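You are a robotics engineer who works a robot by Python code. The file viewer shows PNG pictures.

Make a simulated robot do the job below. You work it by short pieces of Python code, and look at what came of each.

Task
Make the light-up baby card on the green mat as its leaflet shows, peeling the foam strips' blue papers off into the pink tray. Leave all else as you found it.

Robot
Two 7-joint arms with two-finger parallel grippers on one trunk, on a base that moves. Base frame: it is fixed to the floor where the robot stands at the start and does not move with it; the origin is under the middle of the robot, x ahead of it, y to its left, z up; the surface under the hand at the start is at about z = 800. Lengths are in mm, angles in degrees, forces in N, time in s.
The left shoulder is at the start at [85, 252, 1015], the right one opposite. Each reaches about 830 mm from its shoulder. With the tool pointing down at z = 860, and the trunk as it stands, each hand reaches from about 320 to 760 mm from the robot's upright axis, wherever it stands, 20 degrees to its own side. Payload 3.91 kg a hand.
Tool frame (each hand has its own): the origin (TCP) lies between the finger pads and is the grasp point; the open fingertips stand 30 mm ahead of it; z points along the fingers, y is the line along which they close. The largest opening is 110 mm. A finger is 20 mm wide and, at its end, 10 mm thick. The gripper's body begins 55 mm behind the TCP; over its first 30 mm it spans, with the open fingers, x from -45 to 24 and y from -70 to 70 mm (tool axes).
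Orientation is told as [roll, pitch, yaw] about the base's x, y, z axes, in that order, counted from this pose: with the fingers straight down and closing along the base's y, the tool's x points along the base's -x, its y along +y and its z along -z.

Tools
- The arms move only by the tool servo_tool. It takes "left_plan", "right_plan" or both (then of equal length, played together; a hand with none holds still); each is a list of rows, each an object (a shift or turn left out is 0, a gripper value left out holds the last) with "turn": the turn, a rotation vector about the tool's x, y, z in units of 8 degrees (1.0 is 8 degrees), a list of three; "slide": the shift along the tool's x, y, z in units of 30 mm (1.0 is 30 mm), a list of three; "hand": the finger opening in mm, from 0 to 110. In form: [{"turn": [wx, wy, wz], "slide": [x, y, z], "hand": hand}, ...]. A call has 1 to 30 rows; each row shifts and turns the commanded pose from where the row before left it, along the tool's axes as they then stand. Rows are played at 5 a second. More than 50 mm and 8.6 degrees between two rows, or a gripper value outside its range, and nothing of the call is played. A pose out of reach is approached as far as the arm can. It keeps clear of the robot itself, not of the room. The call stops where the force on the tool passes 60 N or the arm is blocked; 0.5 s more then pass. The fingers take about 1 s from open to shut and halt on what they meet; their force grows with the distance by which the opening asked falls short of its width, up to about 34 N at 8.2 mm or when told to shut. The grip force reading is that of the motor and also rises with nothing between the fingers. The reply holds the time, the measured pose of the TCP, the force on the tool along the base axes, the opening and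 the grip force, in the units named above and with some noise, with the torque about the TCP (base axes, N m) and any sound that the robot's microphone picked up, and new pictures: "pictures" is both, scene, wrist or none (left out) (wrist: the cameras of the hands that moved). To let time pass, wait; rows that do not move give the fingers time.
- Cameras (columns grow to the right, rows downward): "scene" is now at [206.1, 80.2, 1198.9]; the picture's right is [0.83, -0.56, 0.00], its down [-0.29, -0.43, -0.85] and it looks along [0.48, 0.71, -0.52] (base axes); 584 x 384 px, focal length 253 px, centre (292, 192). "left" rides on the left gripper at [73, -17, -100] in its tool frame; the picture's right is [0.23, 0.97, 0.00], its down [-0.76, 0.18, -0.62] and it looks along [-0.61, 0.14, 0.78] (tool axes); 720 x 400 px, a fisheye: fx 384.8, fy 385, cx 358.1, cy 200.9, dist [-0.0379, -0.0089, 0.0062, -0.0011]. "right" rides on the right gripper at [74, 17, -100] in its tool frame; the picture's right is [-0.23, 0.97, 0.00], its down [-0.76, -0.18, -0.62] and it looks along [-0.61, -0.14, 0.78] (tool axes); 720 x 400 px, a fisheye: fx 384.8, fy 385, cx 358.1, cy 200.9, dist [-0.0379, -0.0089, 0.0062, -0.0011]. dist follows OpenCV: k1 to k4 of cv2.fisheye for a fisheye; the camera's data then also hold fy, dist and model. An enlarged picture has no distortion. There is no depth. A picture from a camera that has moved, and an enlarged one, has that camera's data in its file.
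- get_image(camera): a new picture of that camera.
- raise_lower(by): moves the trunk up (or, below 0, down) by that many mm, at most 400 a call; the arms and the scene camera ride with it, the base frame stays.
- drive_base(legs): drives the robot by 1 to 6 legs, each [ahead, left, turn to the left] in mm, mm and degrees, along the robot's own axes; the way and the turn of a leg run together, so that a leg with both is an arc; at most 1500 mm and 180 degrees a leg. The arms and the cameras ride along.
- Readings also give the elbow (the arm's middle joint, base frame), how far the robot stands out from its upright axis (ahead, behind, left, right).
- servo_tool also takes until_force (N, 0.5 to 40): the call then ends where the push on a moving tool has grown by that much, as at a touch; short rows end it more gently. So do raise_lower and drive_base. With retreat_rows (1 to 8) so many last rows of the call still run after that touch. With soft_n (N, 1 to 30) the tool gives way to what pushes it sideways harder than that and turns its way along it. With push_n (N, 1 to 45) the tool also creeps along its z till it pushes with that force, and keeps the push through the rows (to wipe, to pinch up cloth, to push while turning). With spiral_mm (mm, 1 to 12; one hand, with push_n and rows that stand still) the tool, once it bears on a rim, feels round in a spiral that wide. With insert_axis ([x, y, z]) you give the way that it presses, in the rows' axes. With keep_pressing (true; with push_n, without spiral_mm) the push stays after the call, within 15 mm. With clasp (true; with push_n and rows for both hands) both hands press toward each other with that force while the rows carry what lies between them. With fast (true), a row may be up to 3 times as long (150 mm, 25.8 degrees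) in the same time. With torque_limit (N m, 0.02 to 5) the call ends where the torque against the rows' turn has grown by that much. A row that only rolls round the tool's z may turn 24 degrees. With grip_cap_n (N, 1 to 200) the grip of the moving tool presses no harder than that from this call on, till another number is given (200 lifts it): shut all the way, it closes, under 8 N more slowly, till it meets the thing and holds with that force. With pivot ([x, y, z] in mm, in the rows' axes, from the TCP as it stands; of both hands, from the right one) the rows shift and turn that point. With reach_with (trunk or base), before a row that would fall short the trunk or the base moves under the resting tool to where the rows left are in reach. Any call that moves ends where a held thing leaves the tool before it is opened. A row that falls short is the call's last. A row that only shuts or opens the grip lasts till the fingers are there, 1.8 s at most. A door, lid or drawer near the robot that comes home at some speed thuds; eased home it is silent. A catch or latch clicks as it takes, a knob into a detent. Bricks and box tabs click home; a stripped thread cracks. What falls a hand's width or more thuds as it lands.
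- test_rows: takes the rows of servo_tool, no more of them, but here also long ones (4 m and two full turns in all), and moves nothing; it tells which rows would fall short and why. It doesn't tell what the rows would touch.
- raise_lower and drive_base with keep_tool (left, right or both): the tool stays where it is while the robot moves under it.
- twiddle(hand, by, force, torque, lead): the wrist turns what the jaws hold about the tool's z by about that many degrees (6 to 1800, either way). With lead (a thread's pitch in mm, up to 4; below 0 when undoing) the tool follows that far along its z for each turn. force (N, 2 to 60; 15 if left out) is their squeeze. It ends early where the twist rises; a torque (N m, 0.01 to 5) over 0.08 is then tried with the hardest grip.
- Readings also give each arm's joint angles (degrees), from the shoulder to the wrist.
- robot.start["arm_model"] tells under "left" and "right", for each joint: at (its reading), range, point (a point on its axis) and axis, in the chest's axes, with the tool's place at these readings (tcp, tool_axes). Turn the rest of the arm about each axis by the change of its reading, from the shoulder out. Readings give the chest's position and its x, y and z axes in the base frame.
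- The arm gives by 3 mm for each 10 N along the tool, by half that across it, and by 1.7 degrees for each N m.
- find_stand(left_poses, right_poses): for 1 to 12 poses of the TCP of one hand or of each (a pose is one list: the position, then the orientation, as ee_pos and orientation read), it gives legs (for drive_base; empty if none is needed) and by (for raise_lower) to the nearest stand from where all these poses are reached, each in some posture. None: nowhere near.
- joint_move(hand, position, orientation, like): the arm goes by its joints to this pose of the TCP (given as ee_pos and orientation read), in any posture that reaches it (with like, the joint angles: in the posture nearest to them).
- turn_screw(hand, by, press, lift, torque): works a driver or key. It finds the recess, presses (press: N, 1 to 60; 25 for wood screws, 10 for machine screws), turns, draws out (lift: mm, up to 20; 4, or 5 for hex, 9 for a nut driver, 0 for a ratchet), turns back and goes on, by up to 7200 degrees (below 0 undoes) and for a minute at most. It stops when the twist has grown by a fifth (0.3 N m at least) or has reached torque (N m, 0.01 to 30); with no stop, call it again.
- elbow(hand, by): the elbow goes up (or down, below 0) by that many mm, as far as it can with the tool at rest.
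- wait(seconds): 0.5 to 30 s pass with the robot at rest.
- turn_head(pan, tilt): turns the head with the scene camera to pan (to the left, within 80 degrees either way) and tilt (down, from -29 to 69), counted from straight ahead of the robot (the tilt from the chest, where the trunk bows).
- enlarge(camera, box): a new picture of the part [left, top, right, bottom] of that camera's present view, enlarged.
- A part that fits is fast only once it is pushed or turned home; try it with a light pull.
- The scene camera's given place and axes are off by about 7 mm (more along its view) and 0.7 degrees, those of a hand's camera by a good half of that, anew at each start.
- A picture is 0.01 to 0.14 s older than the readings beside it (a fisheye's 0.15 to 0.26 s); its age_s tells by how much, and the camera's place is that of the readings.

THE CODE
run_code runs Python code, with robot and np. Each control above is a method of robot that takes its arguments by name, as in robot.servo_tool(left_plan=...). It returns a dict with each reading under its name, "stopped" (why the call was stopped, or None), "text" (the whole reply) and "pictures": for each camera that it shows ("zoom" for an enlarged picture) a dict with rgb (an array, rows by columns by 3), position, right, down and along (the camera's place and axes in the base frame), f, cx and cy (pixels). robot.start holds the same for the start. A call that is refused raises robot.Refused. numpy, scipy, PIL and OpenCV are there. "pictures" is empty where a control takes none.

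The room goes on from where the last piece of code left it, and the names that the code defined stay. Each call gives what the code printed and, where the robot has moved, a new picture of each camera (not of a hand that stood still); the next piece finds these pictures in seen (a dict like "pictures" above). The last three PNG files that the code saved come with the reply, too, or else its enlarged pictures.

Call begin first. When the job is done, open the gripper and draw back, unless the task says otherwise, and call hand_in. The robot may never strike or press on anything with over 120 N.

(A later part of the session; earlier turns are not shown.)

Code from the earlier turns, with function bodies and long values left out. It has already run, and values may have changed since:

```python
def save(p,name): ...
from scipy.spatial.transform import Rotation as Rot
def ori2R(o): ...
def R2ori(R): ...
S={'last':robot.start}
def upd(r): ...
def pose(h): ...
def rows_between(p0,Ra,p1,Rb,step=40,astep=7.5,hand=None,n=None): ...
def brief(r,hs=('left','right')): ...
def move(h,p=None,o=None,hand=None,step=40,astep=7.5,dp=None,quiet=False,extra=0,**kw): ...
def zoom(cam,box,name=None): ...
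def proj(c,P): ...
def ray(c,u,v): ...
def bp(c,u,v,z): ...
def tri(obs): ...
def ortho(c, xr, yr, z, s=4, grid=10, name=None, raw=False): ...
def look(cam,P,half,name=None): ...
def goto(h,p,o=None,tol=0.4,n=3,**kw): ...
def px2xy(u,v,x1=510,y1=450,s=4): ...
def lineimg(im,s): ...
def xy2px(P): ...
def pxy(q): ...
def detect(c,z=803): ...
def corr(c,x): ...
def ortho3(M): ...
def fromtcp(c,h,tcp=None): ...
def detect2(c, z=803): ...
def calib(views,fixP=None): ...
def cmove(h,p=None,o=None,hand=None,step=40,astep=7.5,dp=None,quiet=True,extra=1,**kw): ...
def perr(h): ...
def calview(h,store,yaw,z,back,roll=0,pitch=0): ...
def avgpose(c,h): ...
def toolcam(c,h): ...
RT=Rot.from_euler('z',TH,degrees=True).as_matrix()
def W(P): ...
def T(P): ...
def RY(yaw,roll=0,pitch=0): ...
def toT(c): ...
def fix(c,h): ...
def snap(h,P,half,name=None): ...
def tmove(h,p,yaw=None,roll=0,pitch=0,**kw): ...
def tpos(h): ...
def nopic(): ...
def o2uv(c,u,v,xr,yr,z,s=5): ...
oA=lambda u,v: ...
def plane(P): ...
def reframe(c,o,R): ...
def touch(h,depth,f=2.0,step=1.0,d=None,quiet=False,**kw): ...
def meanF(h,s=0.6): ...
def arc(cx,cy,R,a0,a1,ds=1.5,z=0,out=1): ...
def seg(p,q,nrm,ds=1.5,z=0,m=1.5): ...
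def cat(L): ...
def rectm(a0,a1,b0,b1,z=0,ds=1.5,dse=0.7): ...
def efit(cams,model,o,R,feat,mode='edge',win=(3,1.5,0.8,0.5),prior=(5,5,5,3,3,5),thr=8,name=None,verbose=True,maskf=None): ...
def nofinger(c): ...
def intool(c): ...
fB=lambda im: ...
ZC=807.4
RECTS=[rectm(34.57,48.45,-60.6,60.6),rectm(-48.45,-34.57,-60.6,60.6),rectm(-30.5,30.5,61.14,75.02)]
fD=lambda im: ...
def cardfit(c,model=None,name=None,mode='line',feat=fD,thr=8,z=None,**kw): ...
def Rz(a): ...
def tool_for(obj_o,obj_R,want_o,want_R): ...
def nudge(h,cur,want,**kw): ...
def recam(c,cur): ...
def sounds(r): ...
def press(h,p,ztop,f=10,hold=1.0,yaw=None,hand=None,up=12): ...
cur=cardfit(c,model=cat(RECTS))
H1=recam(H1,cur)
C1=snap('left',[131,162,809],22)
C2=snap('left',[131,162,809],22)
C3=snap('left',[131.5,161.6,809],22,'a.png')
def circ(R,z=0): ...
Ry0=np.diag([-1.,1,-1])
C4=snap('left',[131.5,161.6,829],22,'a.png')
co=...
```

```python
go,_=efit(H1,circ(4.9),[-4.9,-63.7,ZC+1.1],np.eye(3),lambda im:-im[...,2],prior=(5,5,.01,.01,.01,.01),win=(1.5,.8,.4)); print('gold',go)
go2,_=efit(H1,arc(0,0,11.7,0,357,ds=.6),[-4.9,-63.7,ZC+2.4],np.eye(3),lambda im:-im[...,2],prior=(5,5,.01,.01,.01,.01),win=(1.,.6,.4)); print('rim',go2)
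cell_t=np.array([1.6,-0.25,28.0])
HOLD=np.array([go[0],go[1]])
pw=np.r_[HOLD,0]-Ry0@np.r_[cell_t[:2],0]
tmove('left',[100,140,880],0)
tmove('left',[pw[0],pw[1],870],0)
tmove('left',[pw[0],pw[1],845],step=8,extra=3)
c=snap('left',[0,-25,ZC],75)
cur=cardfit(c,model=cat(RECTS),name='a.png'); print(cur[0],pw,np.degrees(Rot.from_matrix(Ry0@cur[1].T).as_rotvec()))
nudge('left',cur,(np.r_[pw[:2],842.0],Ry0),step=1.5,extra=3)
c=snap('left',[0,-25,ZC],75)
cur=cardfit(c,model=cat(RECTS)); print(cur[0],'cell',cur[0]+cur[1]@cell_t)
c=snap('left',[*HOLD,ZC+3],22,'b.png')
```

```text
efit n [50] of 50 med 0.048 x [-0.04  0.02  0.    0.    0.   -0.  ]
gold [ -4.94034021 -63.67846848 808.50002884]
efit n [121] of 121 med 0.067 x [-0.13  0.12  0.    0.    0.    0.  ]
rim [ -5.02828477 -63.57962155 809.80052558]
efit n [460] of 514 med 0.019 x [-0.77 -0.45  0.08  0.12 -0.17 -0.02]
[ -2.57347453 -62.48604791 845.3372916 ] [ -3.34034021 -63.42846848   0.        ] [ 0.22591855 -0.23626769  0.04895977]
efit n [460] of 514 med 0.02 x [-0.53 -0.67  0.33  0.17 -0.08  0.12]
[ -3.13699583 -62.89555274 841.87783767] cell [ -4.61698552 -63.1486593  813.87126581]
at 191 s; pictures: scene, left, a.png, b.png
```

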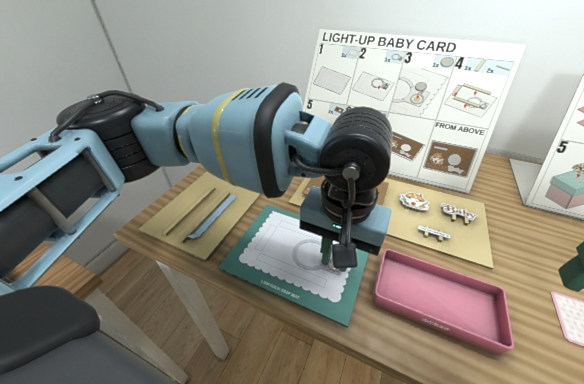

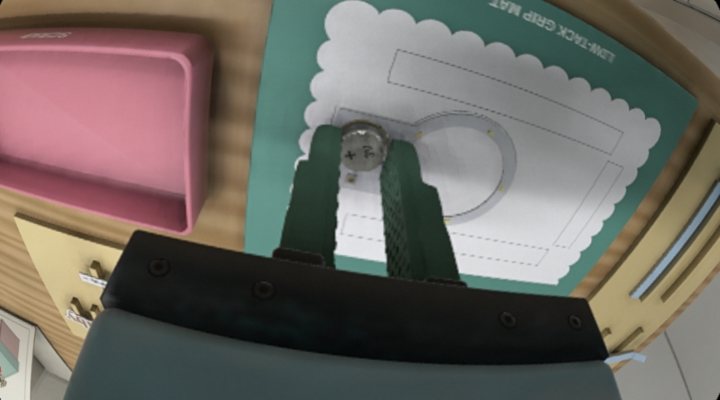

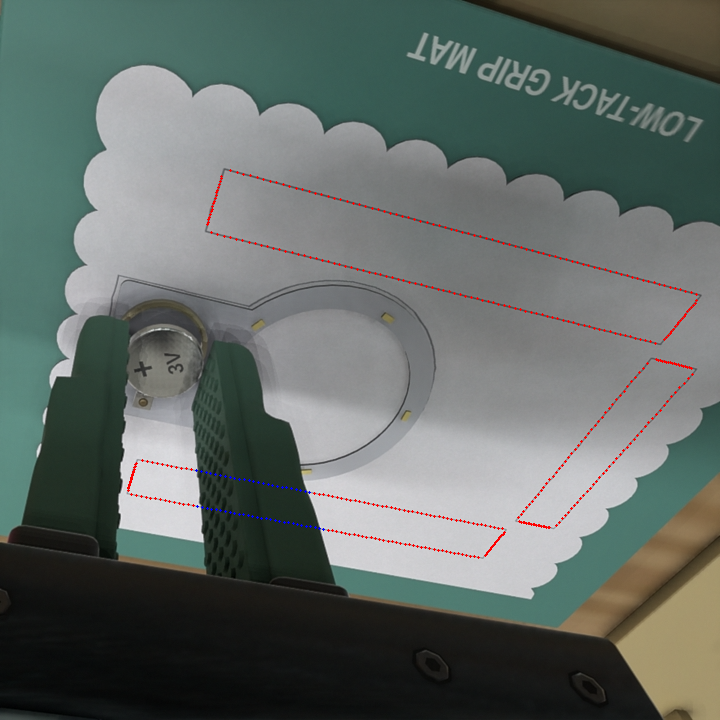

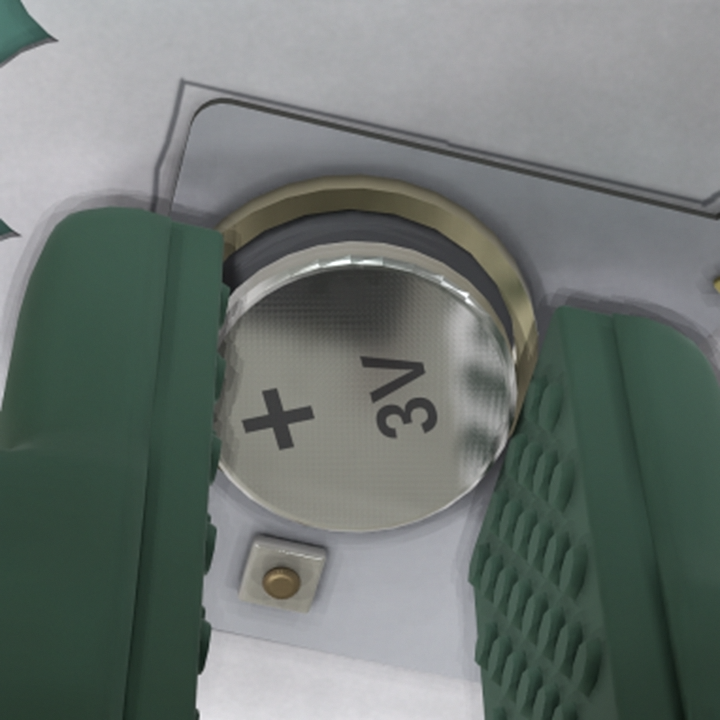

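```python
def servo(h,want,snapP,half,model,tol=0.25,n=4,**kw):
    for i in range(n+1):
        c=snap(h,snapP,half); cur=cardfit(c,model=model,verbose=False,**kw)
        e=want[0]-cur[0]; a=np.degrees(Rot.from_matrix(want[1]@cur[1].T).as_rotvec()); print(' err',np.round(e,2),np.round(a,2))
        if (np.linalg.norm(e[:2])<tol and abs(a[2])<0.25 and abs(e[2])<0.8) or i==n: return cur
        nudge(h,cur,want,step=1.5,extra=3)
cur=servo('left',(np.r_[pw[:2],841.3],Ry0),[0,-25,ZC],75,cat(RECTS),tol=0.2)
r=touch('left',5,1.5,0.3)
c=snap('left',[0,-25,ZC],75)
cur=cardfit(c,model=cat(RECTS)); print(cur[0],'cell',cur[0]+cur[1]@cell_t)
c=snap('left',[*HOLD,ZC+3],22,'b.png')
```

```text
err [-0.2  -0.53 -0.58] [0.01 0.24 0.08]
 err [0.31 0.77 0.35] [0.02 0.22 0.06]
 err [ 0.49  0.02 -0.72] [-0.21 -0.48  0.05]
 err [-0.26 -0.58  0.28] [ 0.02  0.25 -0.42]
 err [0.13 0.67 0.24] [ 0.24 -0.24  0.05]
touch left [ -4.4 -64.2 841.6] F [0.2, 0.6, 1.0] T [0.0, -0.01, 0.0] gap 19.1 stop stopped in row 8 (left hand): the force on the tool changed by as much as was asked; the commanded pose now lies on the row's line, as far along as the tool got []
efit n [461] of 514 med 0.019 x [-0.09 -0.26  0.92  0.13 -0.25 -0.07]
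[ -3.48004833 -64.03842832 840.3534597 ] cell [ -5.20544488 -64.40693022 812.3622162 ]
at 197 s; pictures: scene, b.png
```

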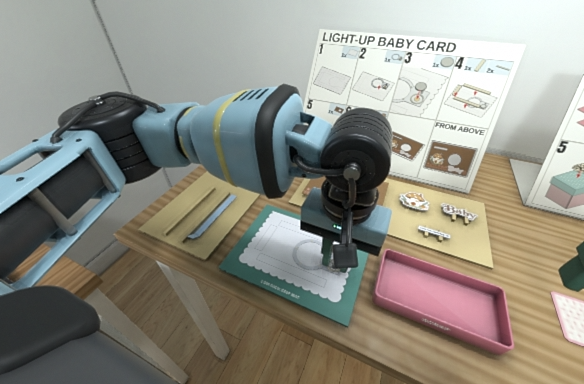

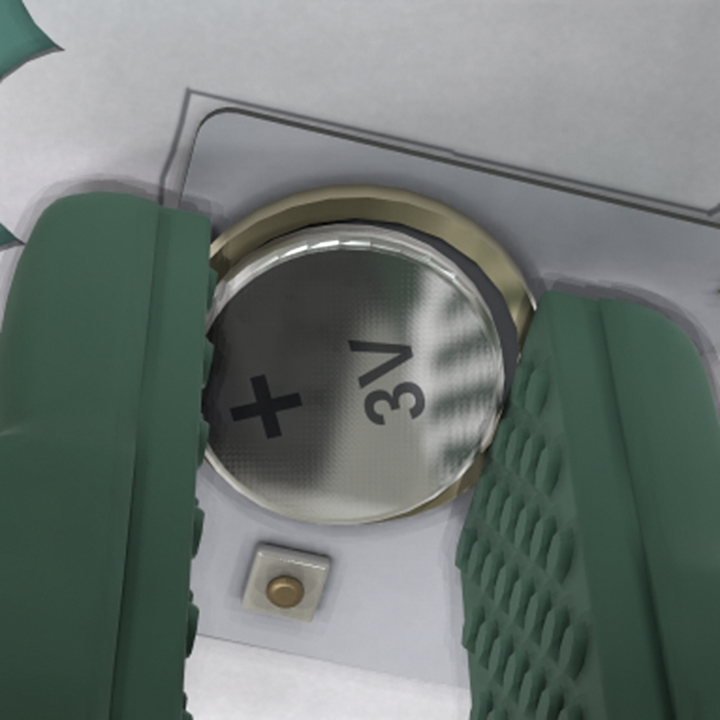

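```python
r=cmove('left',dp=RT@np.array([0.2,0.7,-0.3]),extra=4,quiet=False)
c=snap('left',[0,-25,ZC],75)
cur=cardfit(c,model=cat(RECTS)); print(cur[0],'cell',cur[0]+cur[1]@cell_t)
c=snap('left',[*HOLD,ZC+3],22,'b.png')
```

```text
t=197.6 stop=None
 left p=[420.6, 279.7, 840.7] o=[-0.3, 0.0, 8.5] F=[-0.3, 0.6, 0.2] T=[-0.02, -0.01, -0.02] gap=19.1 gf=8.3
  | left joints allow a turn about the tool's z of: [70.0, -270.0]
efit n [460] of 514 med 0.018 x [-0.22 -0.1   0.55  0.12 -0.2  -0.04]
[ -3.90662622 -63.11742595 840.33478331] cell [ -5.62041159 -63.47999272 812.34274899]
at 198 s; pictures: scene, b.png
```

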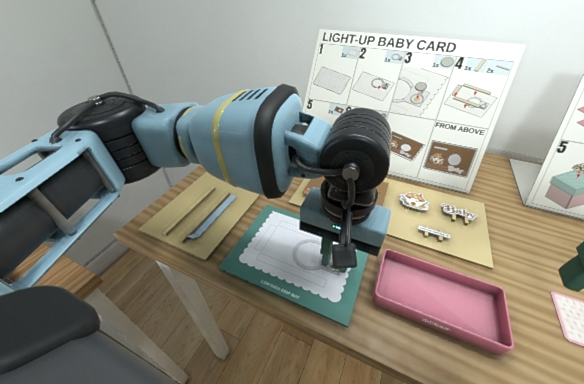

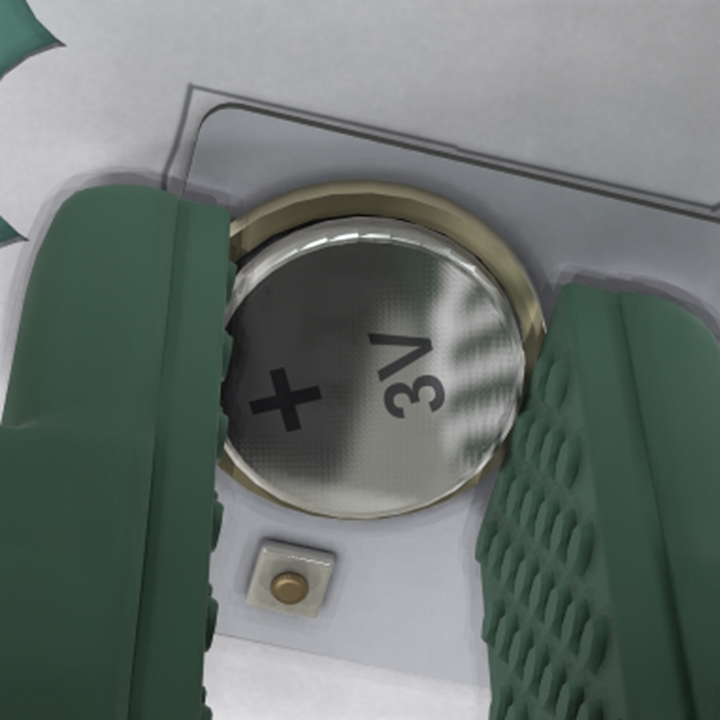

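```python
cmove('left',dp=RT@np.array([0.4,-0.1,0]),extra=2)
r=touch('left',3,2.5,0.3)
c=snap('left',[0,-25,ZC],75)
cur=cardfit(c,model=cat(RECTS)); print(cur[0],'cell',cur[0]+cur[1]@cell_t)
c=snap('left',[*HOLD,ZC+3],22,'a.png')
r=cmove('left',hand=27,extra=4,quiet=False)
cmove('left',dp=[0,0,12],step=4,extra=2)
c=snap('left',[*HOLD,ZC+3],22,'b.png')
```

```text
touch left [ -3.3 -63.3 840.4] F [-0.4, 0.7, -0.3] T [-0.02, 0.01, -0.02] gap 19.1 stop stopped in row 5 (left hand): the force on the tool changed by as much as was asked; the commanded pose now lies on the row's line, as far along as the tool got []
efit n [460] of 514 med 0.019 x [-0.17 -0.33  0.02  0.09 -0.26 -0.06]
[ -2.97209036 -63.5468097  840.23762965] cell [ -4.7036213  -63.87402215 812.24625183]
t=201.2 stop=None
 left p=[422.1, 279.1, 840.4] o=[-0.2, 0.0, 8.5] F=[0.0, -0.8, -0.2] T=[0.0, 0.02, 0.0] gap=27.2 gf=0.1
  | left joints allow a turn about the tool's z of: [70.0, -270.0]
at 202 s; pictures: scene, left, a.png, b.png
```

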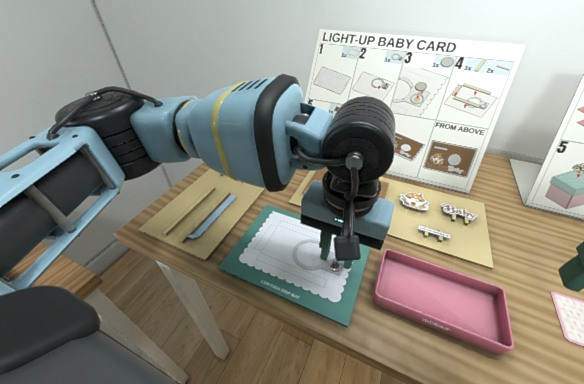

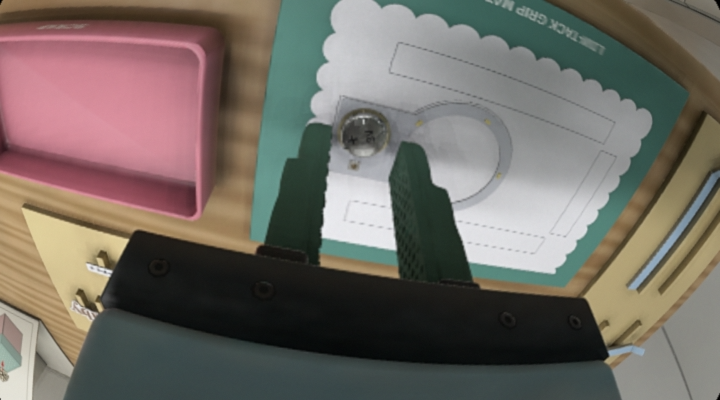

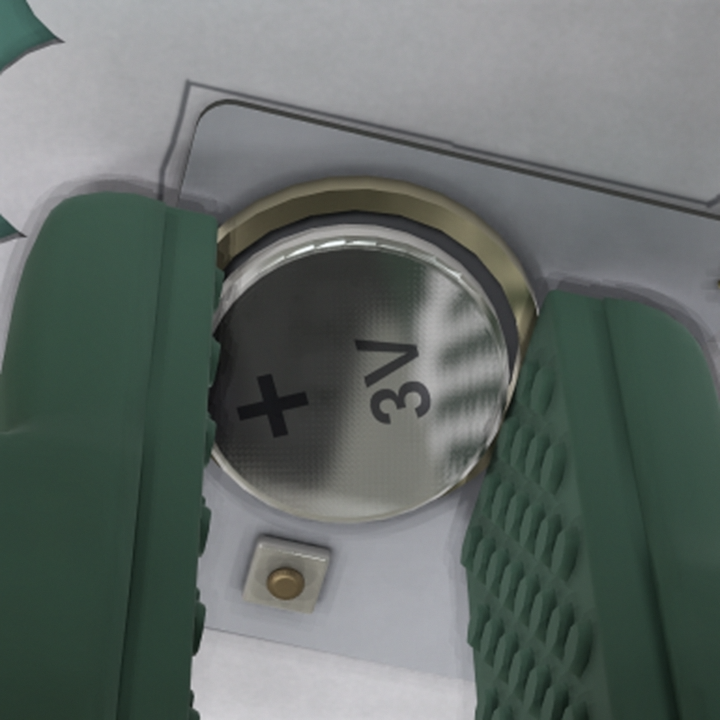

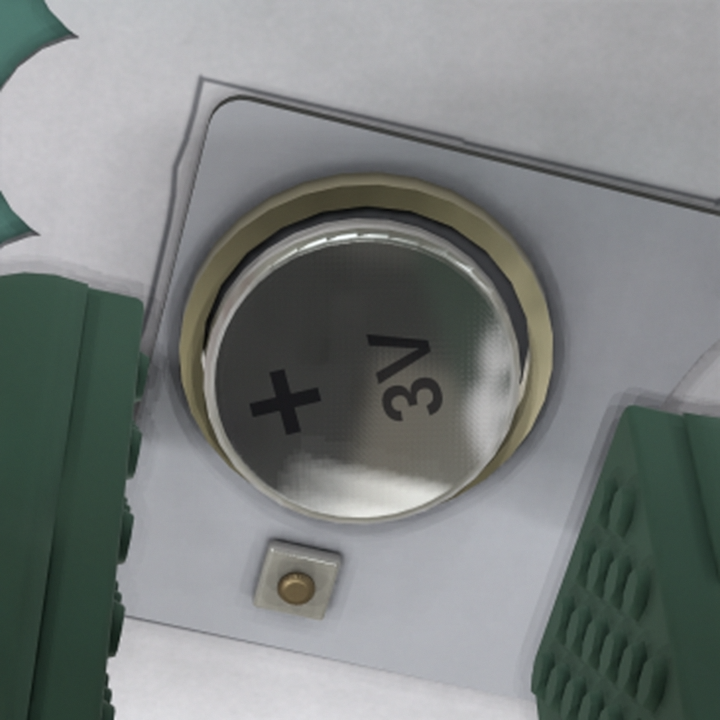

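```python
tmove('left',[-5,-63,865],0,hand=50)
tmove('left',[-5,-45,860],90,extra=3)
c=snap('left',[0,-25,ZC],75); cur=cardfit(c,model=cat(RECTS))
K1=recam(snap('left',[*HOLD,ZC+3],22,'a.png'),cur)
tmove('left',[-10,-63,860],180,extra=3)
c=snap('left',[0,-25,ZC],75); cur=cardfit(c,model=cat(RECTS))
K2=recam(snap('left',[*HOLD,ZC+3],22,'b.png'),cur)
save(np.hstack([ortho(c,(-22,12),(-81,-47),ZC+3.5,s=17,grid=5) for c in (K1,K2)]),'c.png')
```

```text
efit n [209] of 514 med 0.014 x [-0.67 -0.24 -0.2   0.29  0.01 -0.11]
efit n [406] of 514 med 0.012 x [-1.02  0.22  0.4  -0.02  0.18  0.12]
at 210 s; pictures: scene, left, a.png, b.png, c.png
```

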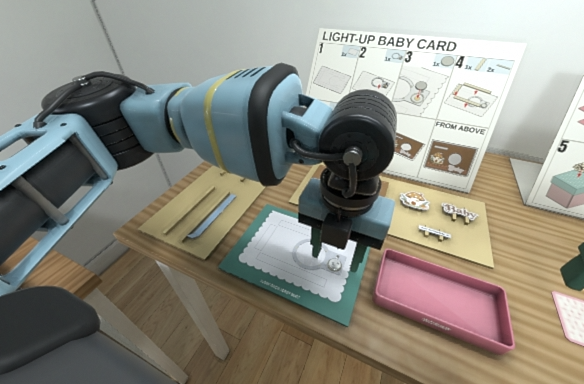

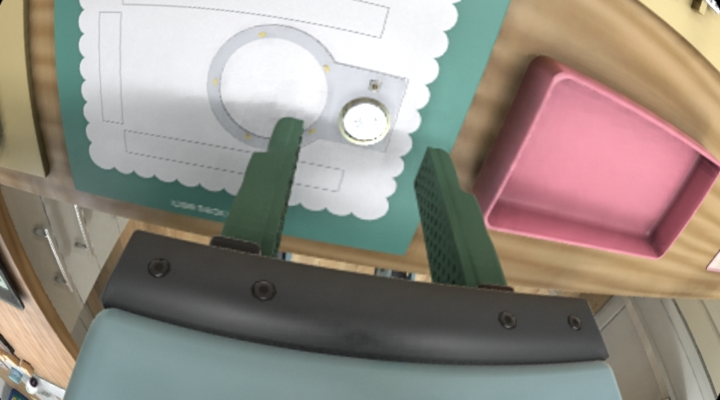

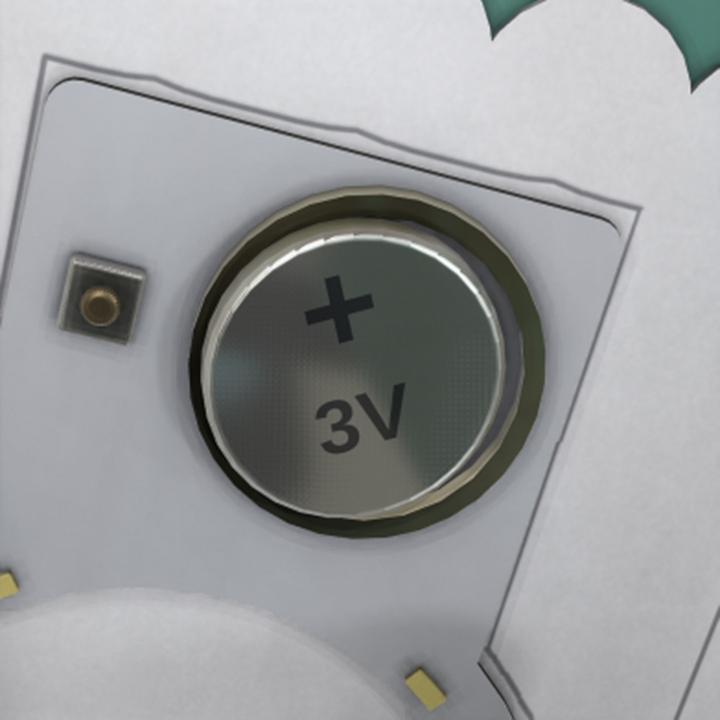

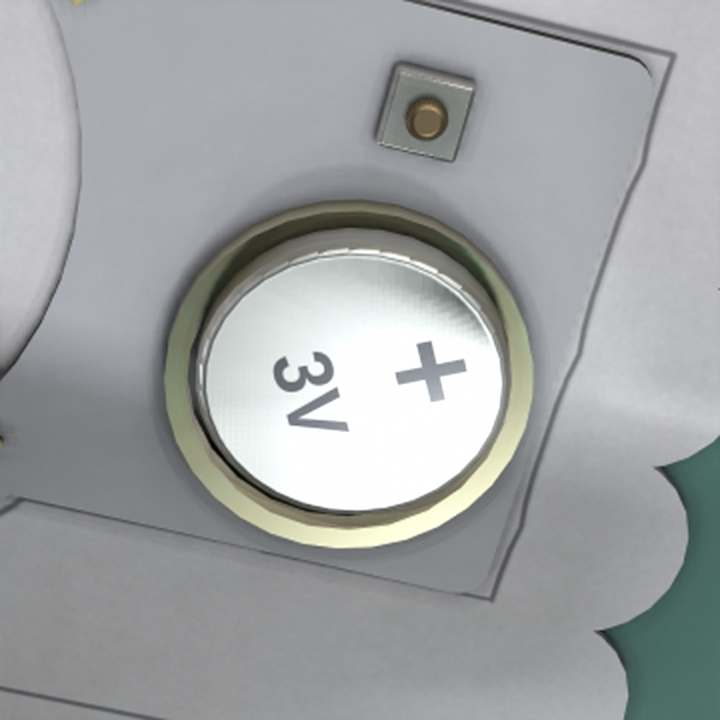

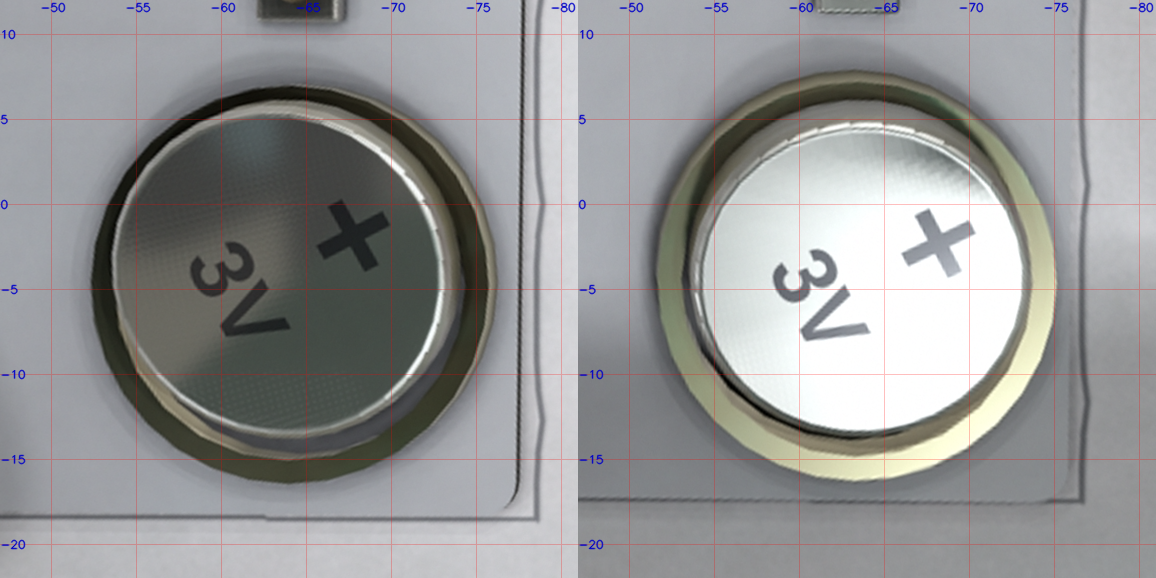

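```python
tmove('left',[-6,-63.7,860],0,hand=0,extra=2)
tmove('left',[-6,-63.7,846],step=6,extra=2)
r=touch('left',8,1.5,0.3)
c=snap('left',[0,-25,ZC],75); cur=cardfit(c,model=cat(RECTS)); print(cur[0])
r=cmove('left',dp=[0,0,-0.6],extra=2); print(meanF('left'))
r=cmove('left',dp=RT@np.array([-1.8,0,-0.4]),step=0.4,extra=3,quiet=False)
c=snap('left',[0,-25,ZC],75); cur=cardfit(c,model=cat(RECTS)); print(cur[0])
r=touch('left',4,2,0.3); print(sounds(r))
c=snap('left',[0,-25,ZC],75); cur=cardfit(c,model=cat(RECTS)); print(cur[0])
cmove('left',dp=[0,0,12],step=4)
cmove('left',hand=50,extra=4)
c=snap('left',[*HOLD,ZC+3],22,'b.png')
```

```text
touch left [ -4.9 -63.3 843.4] F [0.5, -1.5, -0.3] T [-0.02, -0.02, 0.01] gap 0.0 stop stopped in row 15 (left hand): the force on the tool changed by as much as was asked; the commanded pose now lies on the row's line, as far along as the tool got ['heard: snap']
efit n [442] of 514 med 0.019 x [-0.51  0.05  0.99  0.14 -0.19  0.05]
[ -4.99081501 -63.41897364 842.24364815]
[ 0.3  -0.01  0.03]
t=222.5 stop=None
 left p=[418.1, 279.0, 841.5] o=[-0.3, 0.0, 8.8] F=[0.0, -0.8, 0.1] T=[-0.03, -0.02, 0.03] gap=0.0 gf=4.2
  | left joints allow a turn about the tool's z of: [70.0, -270.0]
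efit n [440] of 514 med 0.019 x [-0.43  0.6   0.71  0.11 -0.19  0.09]
[ -7.3930421  -63.43586281 841.37313103]
touch left [ -7.2 -62.8 841.1] F [0.1, 0.0, 0.1] T [-0.02, 0.04, 0.01] gap 0.0 stop stopped in row 3 (left hand): the force on the tool changed by as much as was asked; the commanded pose now lies on the row's line, as far along as the tool got []
["stopped in row 3 (left hand): the force on the tool changed by as much as was asked; the commanded pose now lies on the row's line, as far along as the tool got"]
efit n [440] of 514 med 0.018 x [-0.46  0.59  0.38  0.12 -0.19  0.08]
[ -7.29680545 -63.46130543 841.01393496]
at 226 s; pictures: scene, left, b.png
```

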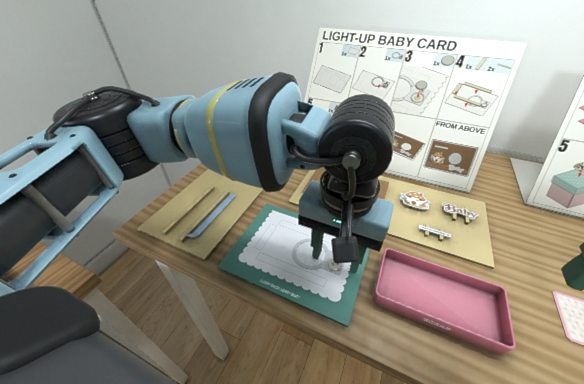

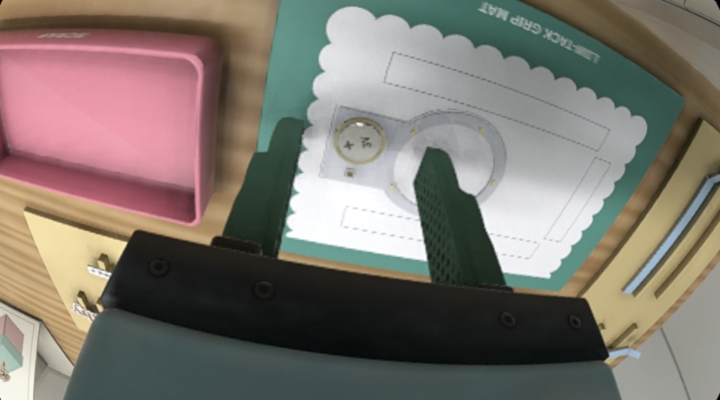

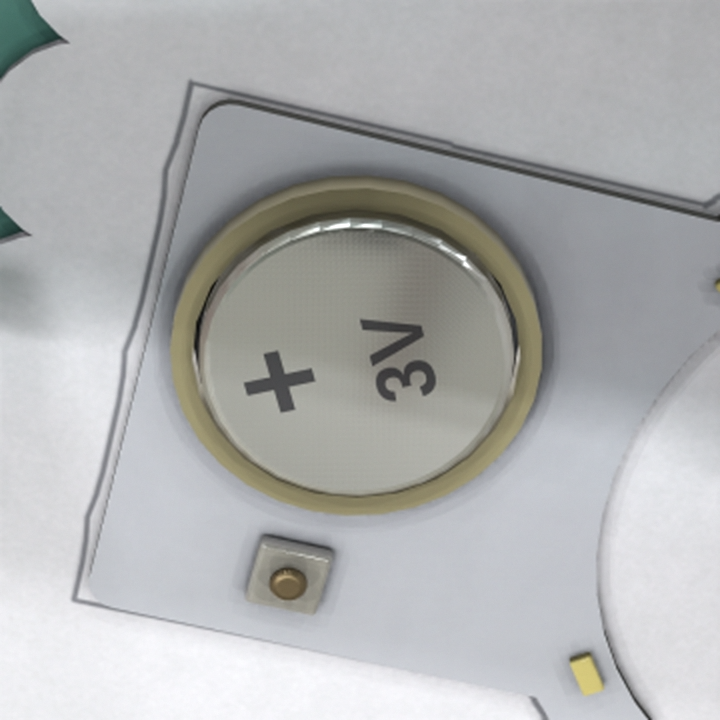

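```python
press('left',[-6,-63.7],811,f=8,yaw=0,hand=0,up=10)
tmove('left',[21,-64,851],0)
tmove('left',[21,-64,843.5],step=4,extra=2)
r=touch('left',6,2.0,0.3); 
r=cmove('left',dp=[0,0,-1.0],extra=3); print(sounds(r),meanF('left'),tpos('left'))
c=snap('left',[0,-30,ZC],55,'a.png')
cmove('left',dp=[0,0,12],step=4,extra=2)
c=snap('left',[0,-30,ZC],55,'b.png')
```

```text
press [-6, -63.7] at [ -5.2 -63.2 841.3] [-0.1, 0.5, 1.9] -> [ -5.3 -63.3 841.2] [0.02 0.09 4.15] ["stopped in row 17 (left hand): the force on the tool changed by as much as was asked; the commanded pose now lies on the row's line, as far along as the tool got"] []
touch left [ 20.6 -62.4 839.5] F [0.3, -1.0, 0.0] T [0.0, -0.02, 0.02] gap 0.0 stop stopped in row 11 (left hand): the force on the tool changed by as much as was asked; the commanded pose now lies on the row's line, as far along as the tool got []
[] [0.53 0.56 2.24] [ 20.8 -62.9 839.4]
at 243 s; pictures: scene, left, a.png, b.png
```

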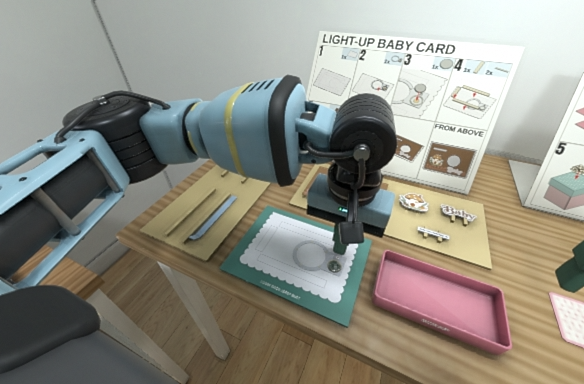

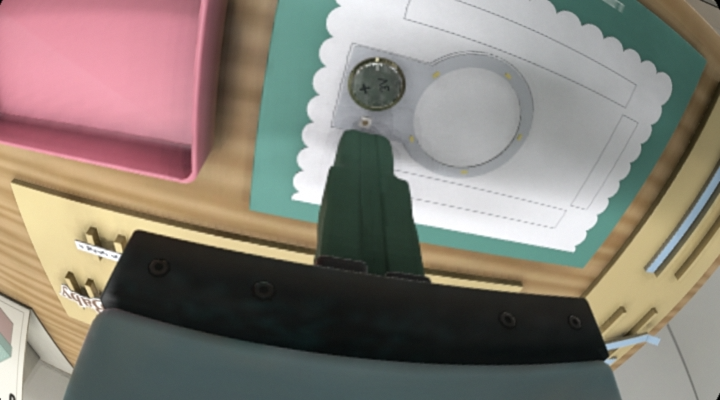

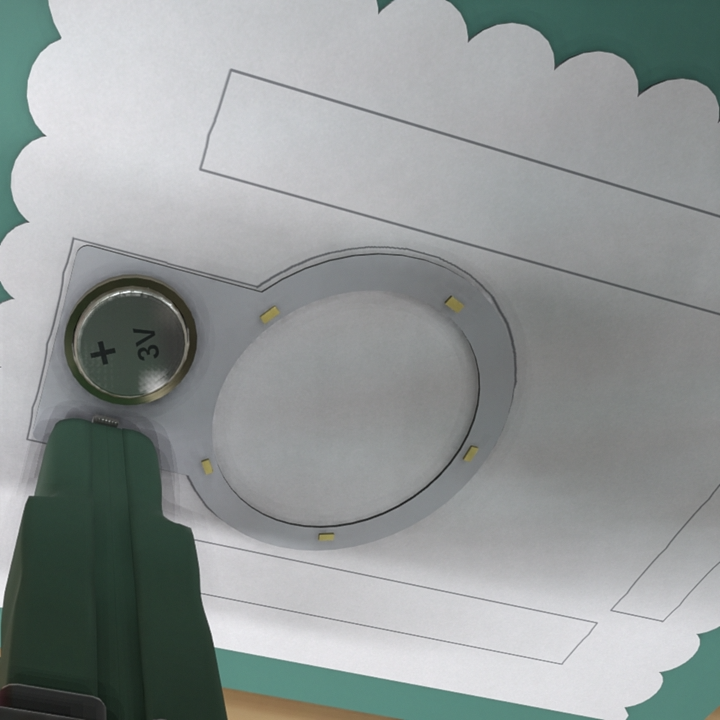

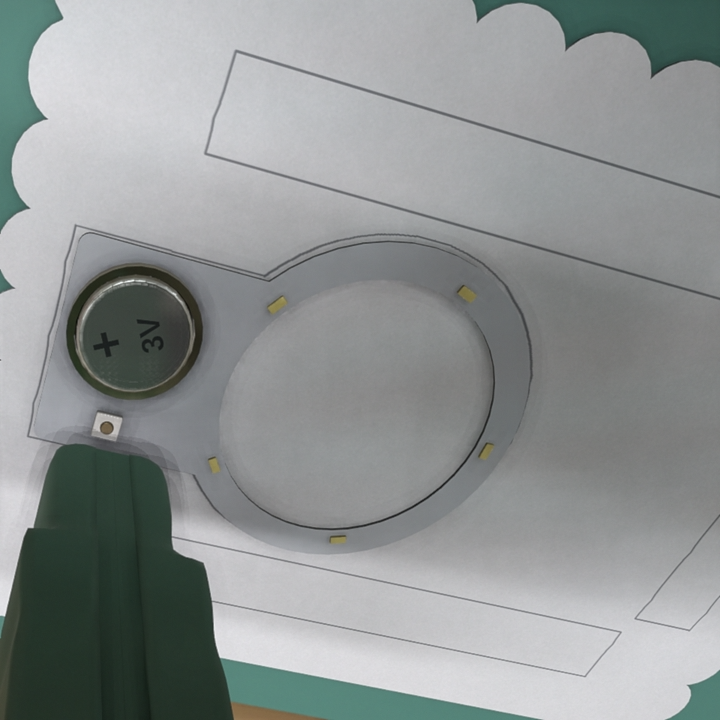

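```python
tmove('left',[19.5,-64,843.5],step=4,extra=2)
r=touch('left',6,2.0,0.3); 
for i in range(2):
    r=cmove('left',dp=[0,0,-1.2],extra=3); print(sounds(r),meanF('left'),tpos('left'))
c=snap('left',[0,-5,ZC],75); print(cardfit(c,model=cat(RECTS))[0])
c=snap('left',[0,-30,ZC],55,'a.png')
cmove('left',dp=[0,0,14],step=4,extra=2)
```

```text
touch left [ 19.8 -64.6 840.3] F [0.5, 0.3, 1.4] T [-0.02, 0.01, 0.01] gap 0.0 stop stopped in row 18 (left hand): the force on the tool changed by as much as was asked; the commanded pose now lies on the row's line, as far along as the tool got []
[] [ 1.1  -1.54  2.6 ] [ 19.5 -64.1 840.2]
[] [ 0.27 -0.28  4.69] [ 19.5 -64.1 840.1]
efit n [458] of 514 med 0.018 x [-0.6  -0.53 -0.13  0.24 -0.2   0.01]
[ 20.11349327 -62.8455189  839.50450256]
at 252 s; pictures: scene, a.png
```

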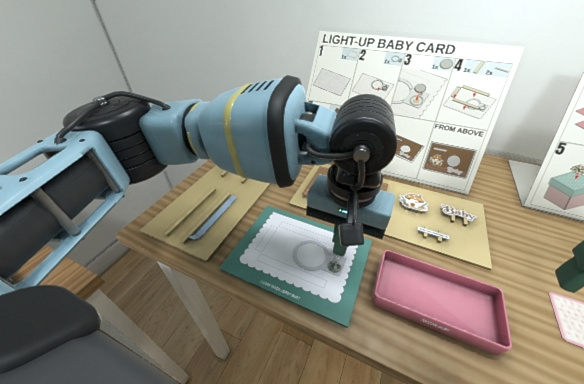

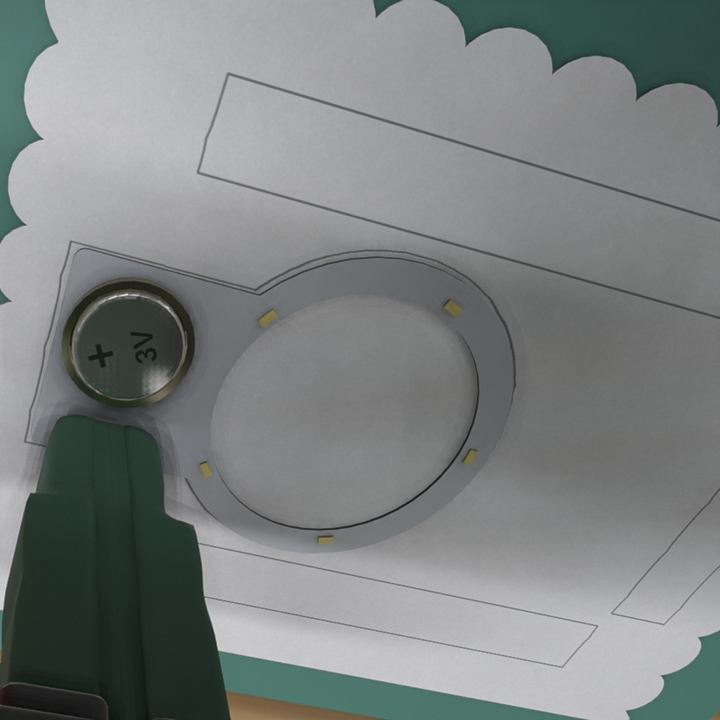

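```python
sc=toT(robot.get_image(camera='scene')['pictures']['scene'])
print(bp(sc,294,152,804),bp(sc,470,195,804))
tmove('left',[20,-60,900],0,hand=110)
tmove('left',[140,-60,960],0,pitch=-35,extra=3)
print(S['last']['left_joint angles'])
L0=fix(robot.get_image(camera='left')['pictures']['left'],'left'); save(L0['rgb'][::-1,::-1].copy(),'a.png')
```

```text
[294.55172045 144.15392065 804.        ] [ 297.38282215 -278.16316668  804.        ]
[134.1, 23.3, -83.9, 97.8, -114.1, 89.1, -106.0]
at 255 s; pictures: scene, left, a.png
```

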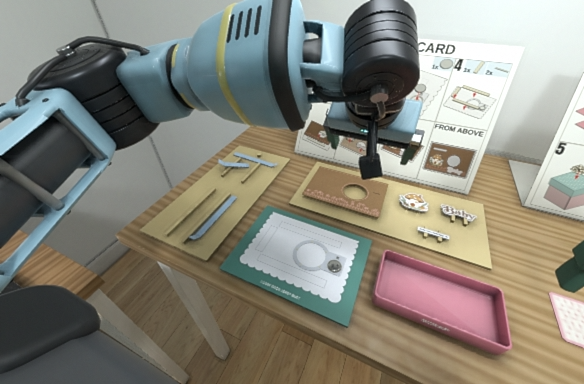

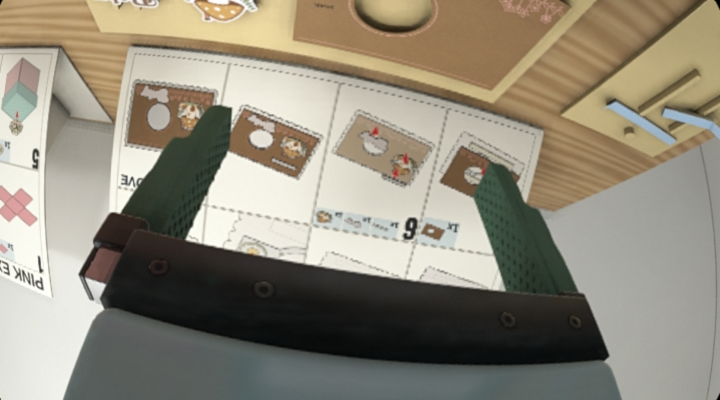

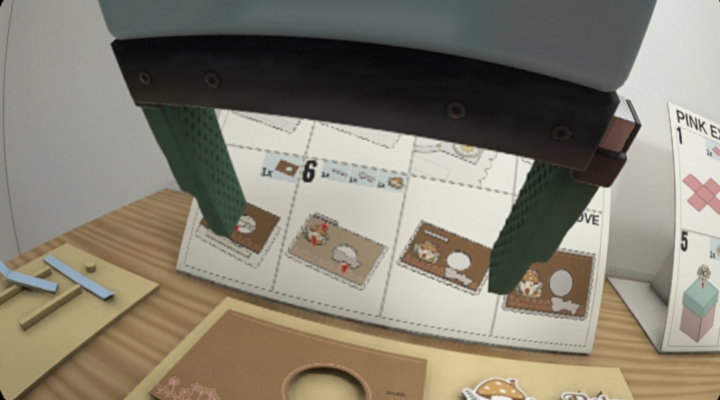

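```python
def flip(c): return c['rgb'][::-1,::-1].copy()
L6=fix(zoom('left',[305,100,455,250]),'left')
tmove('left',[140,-190,960],0,pitch=-35,extra=3)
LA=snap('left',[322,-222,865],62); save(flip(LA),'a.png')
tmove('left',[140,-150,990],0,pitch=-50,extra=3)
L3=snap('left',[365,-115,985],62); L4=snap('left',[365,-215,985],62)
save(np.hstack([flip(L3),flip(L4)]),'b.png'); save(flip(L6),'c.png')
```

```text
at 258 s; pictures: scene, left, a.png, b.png, c.png
```

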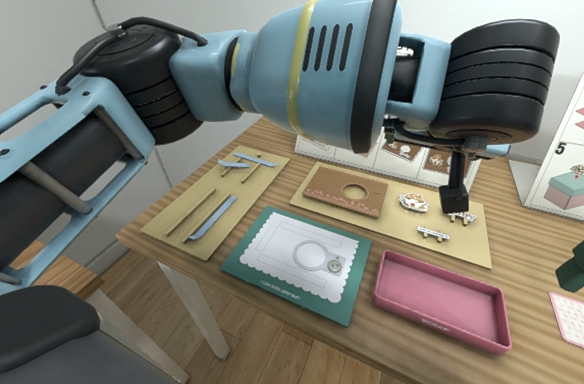

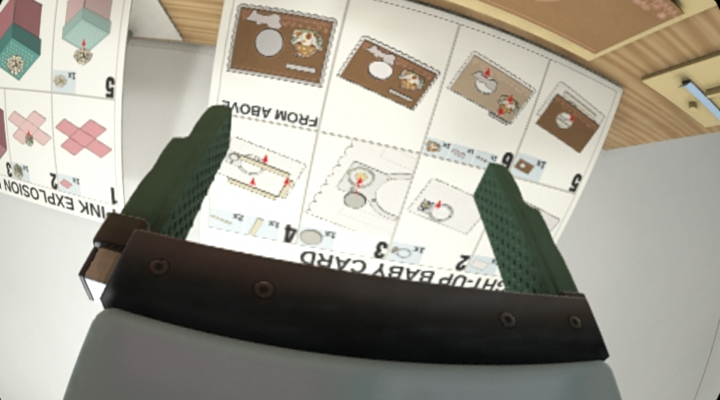

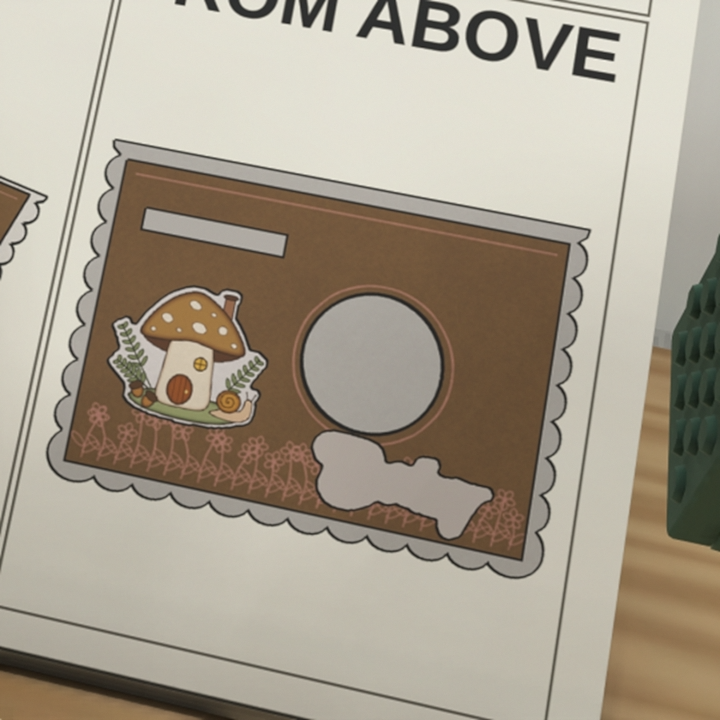

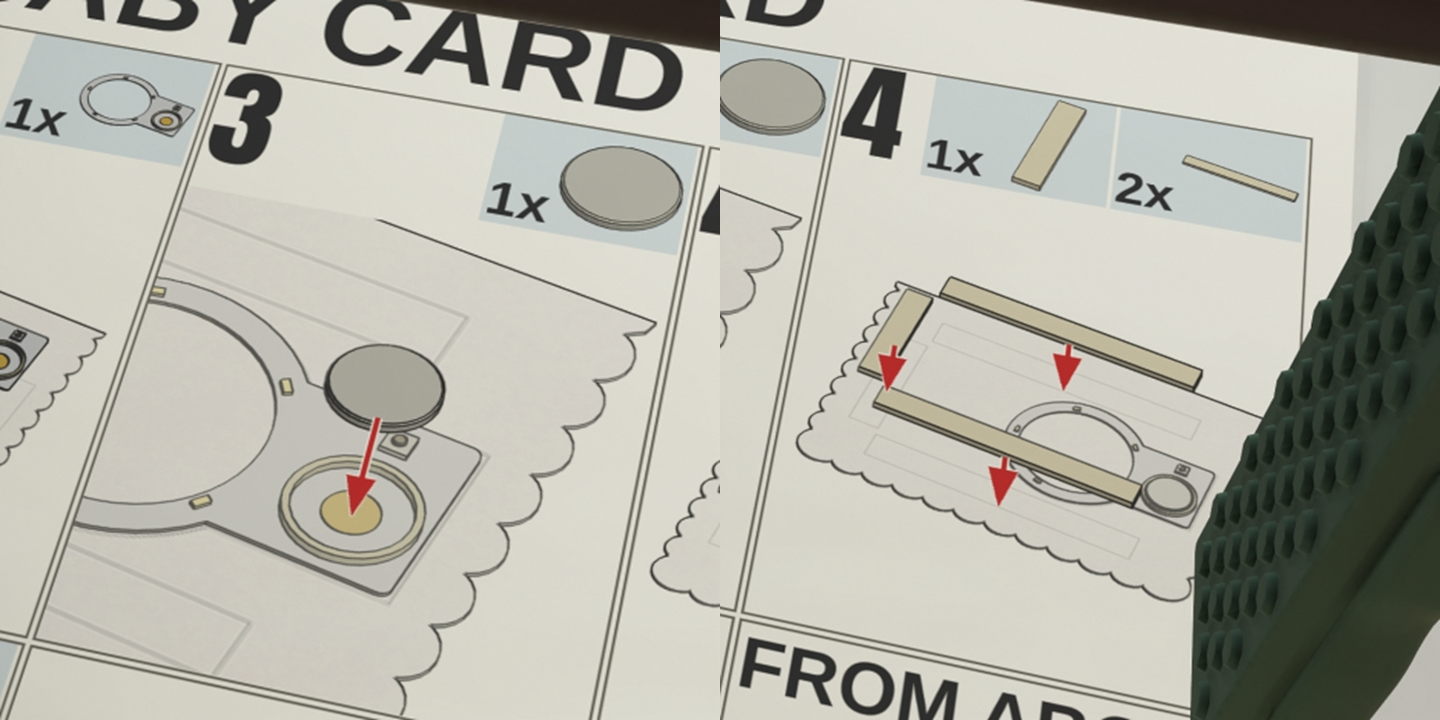

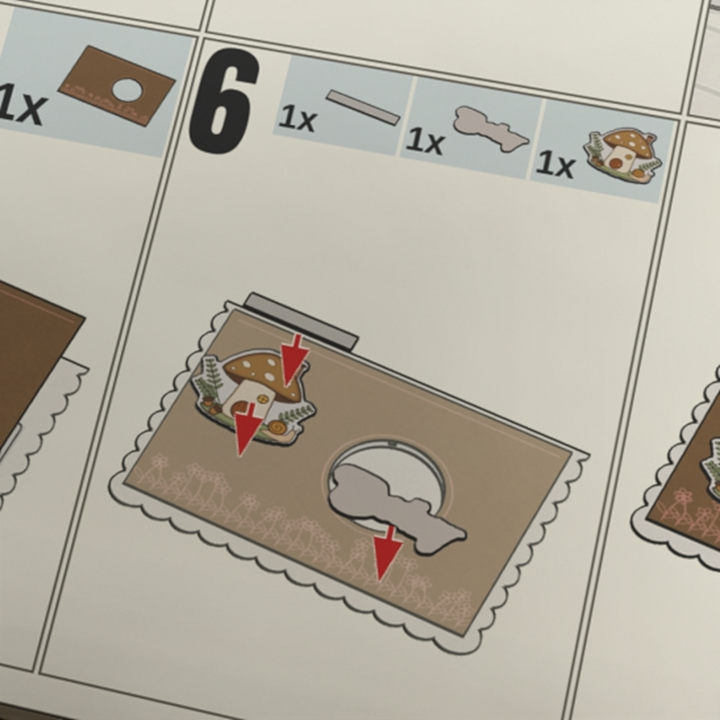

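```python
tmove('left',[60,0,960],0)
tmove('left',[160,222,900],0,extra=3)
D1=snap('left',[195,222,810],75,'a.png')
tmove('left',[190,195,900],90,extra=3)
D2=snap('left',[195,222,810],75,'b.png')
tmove('left',[215,222,900],180,extra=3)
D3=snap('left',[195,222,810],75,'c.png')
print(S['last']['left_joint angles'])
```

```text
[131.4, 32.2, -85.7, 47.1, -91.2, 98.9, 15.7]
at 268 s; pictures: scene, left, a.png, b.png, c.png
```

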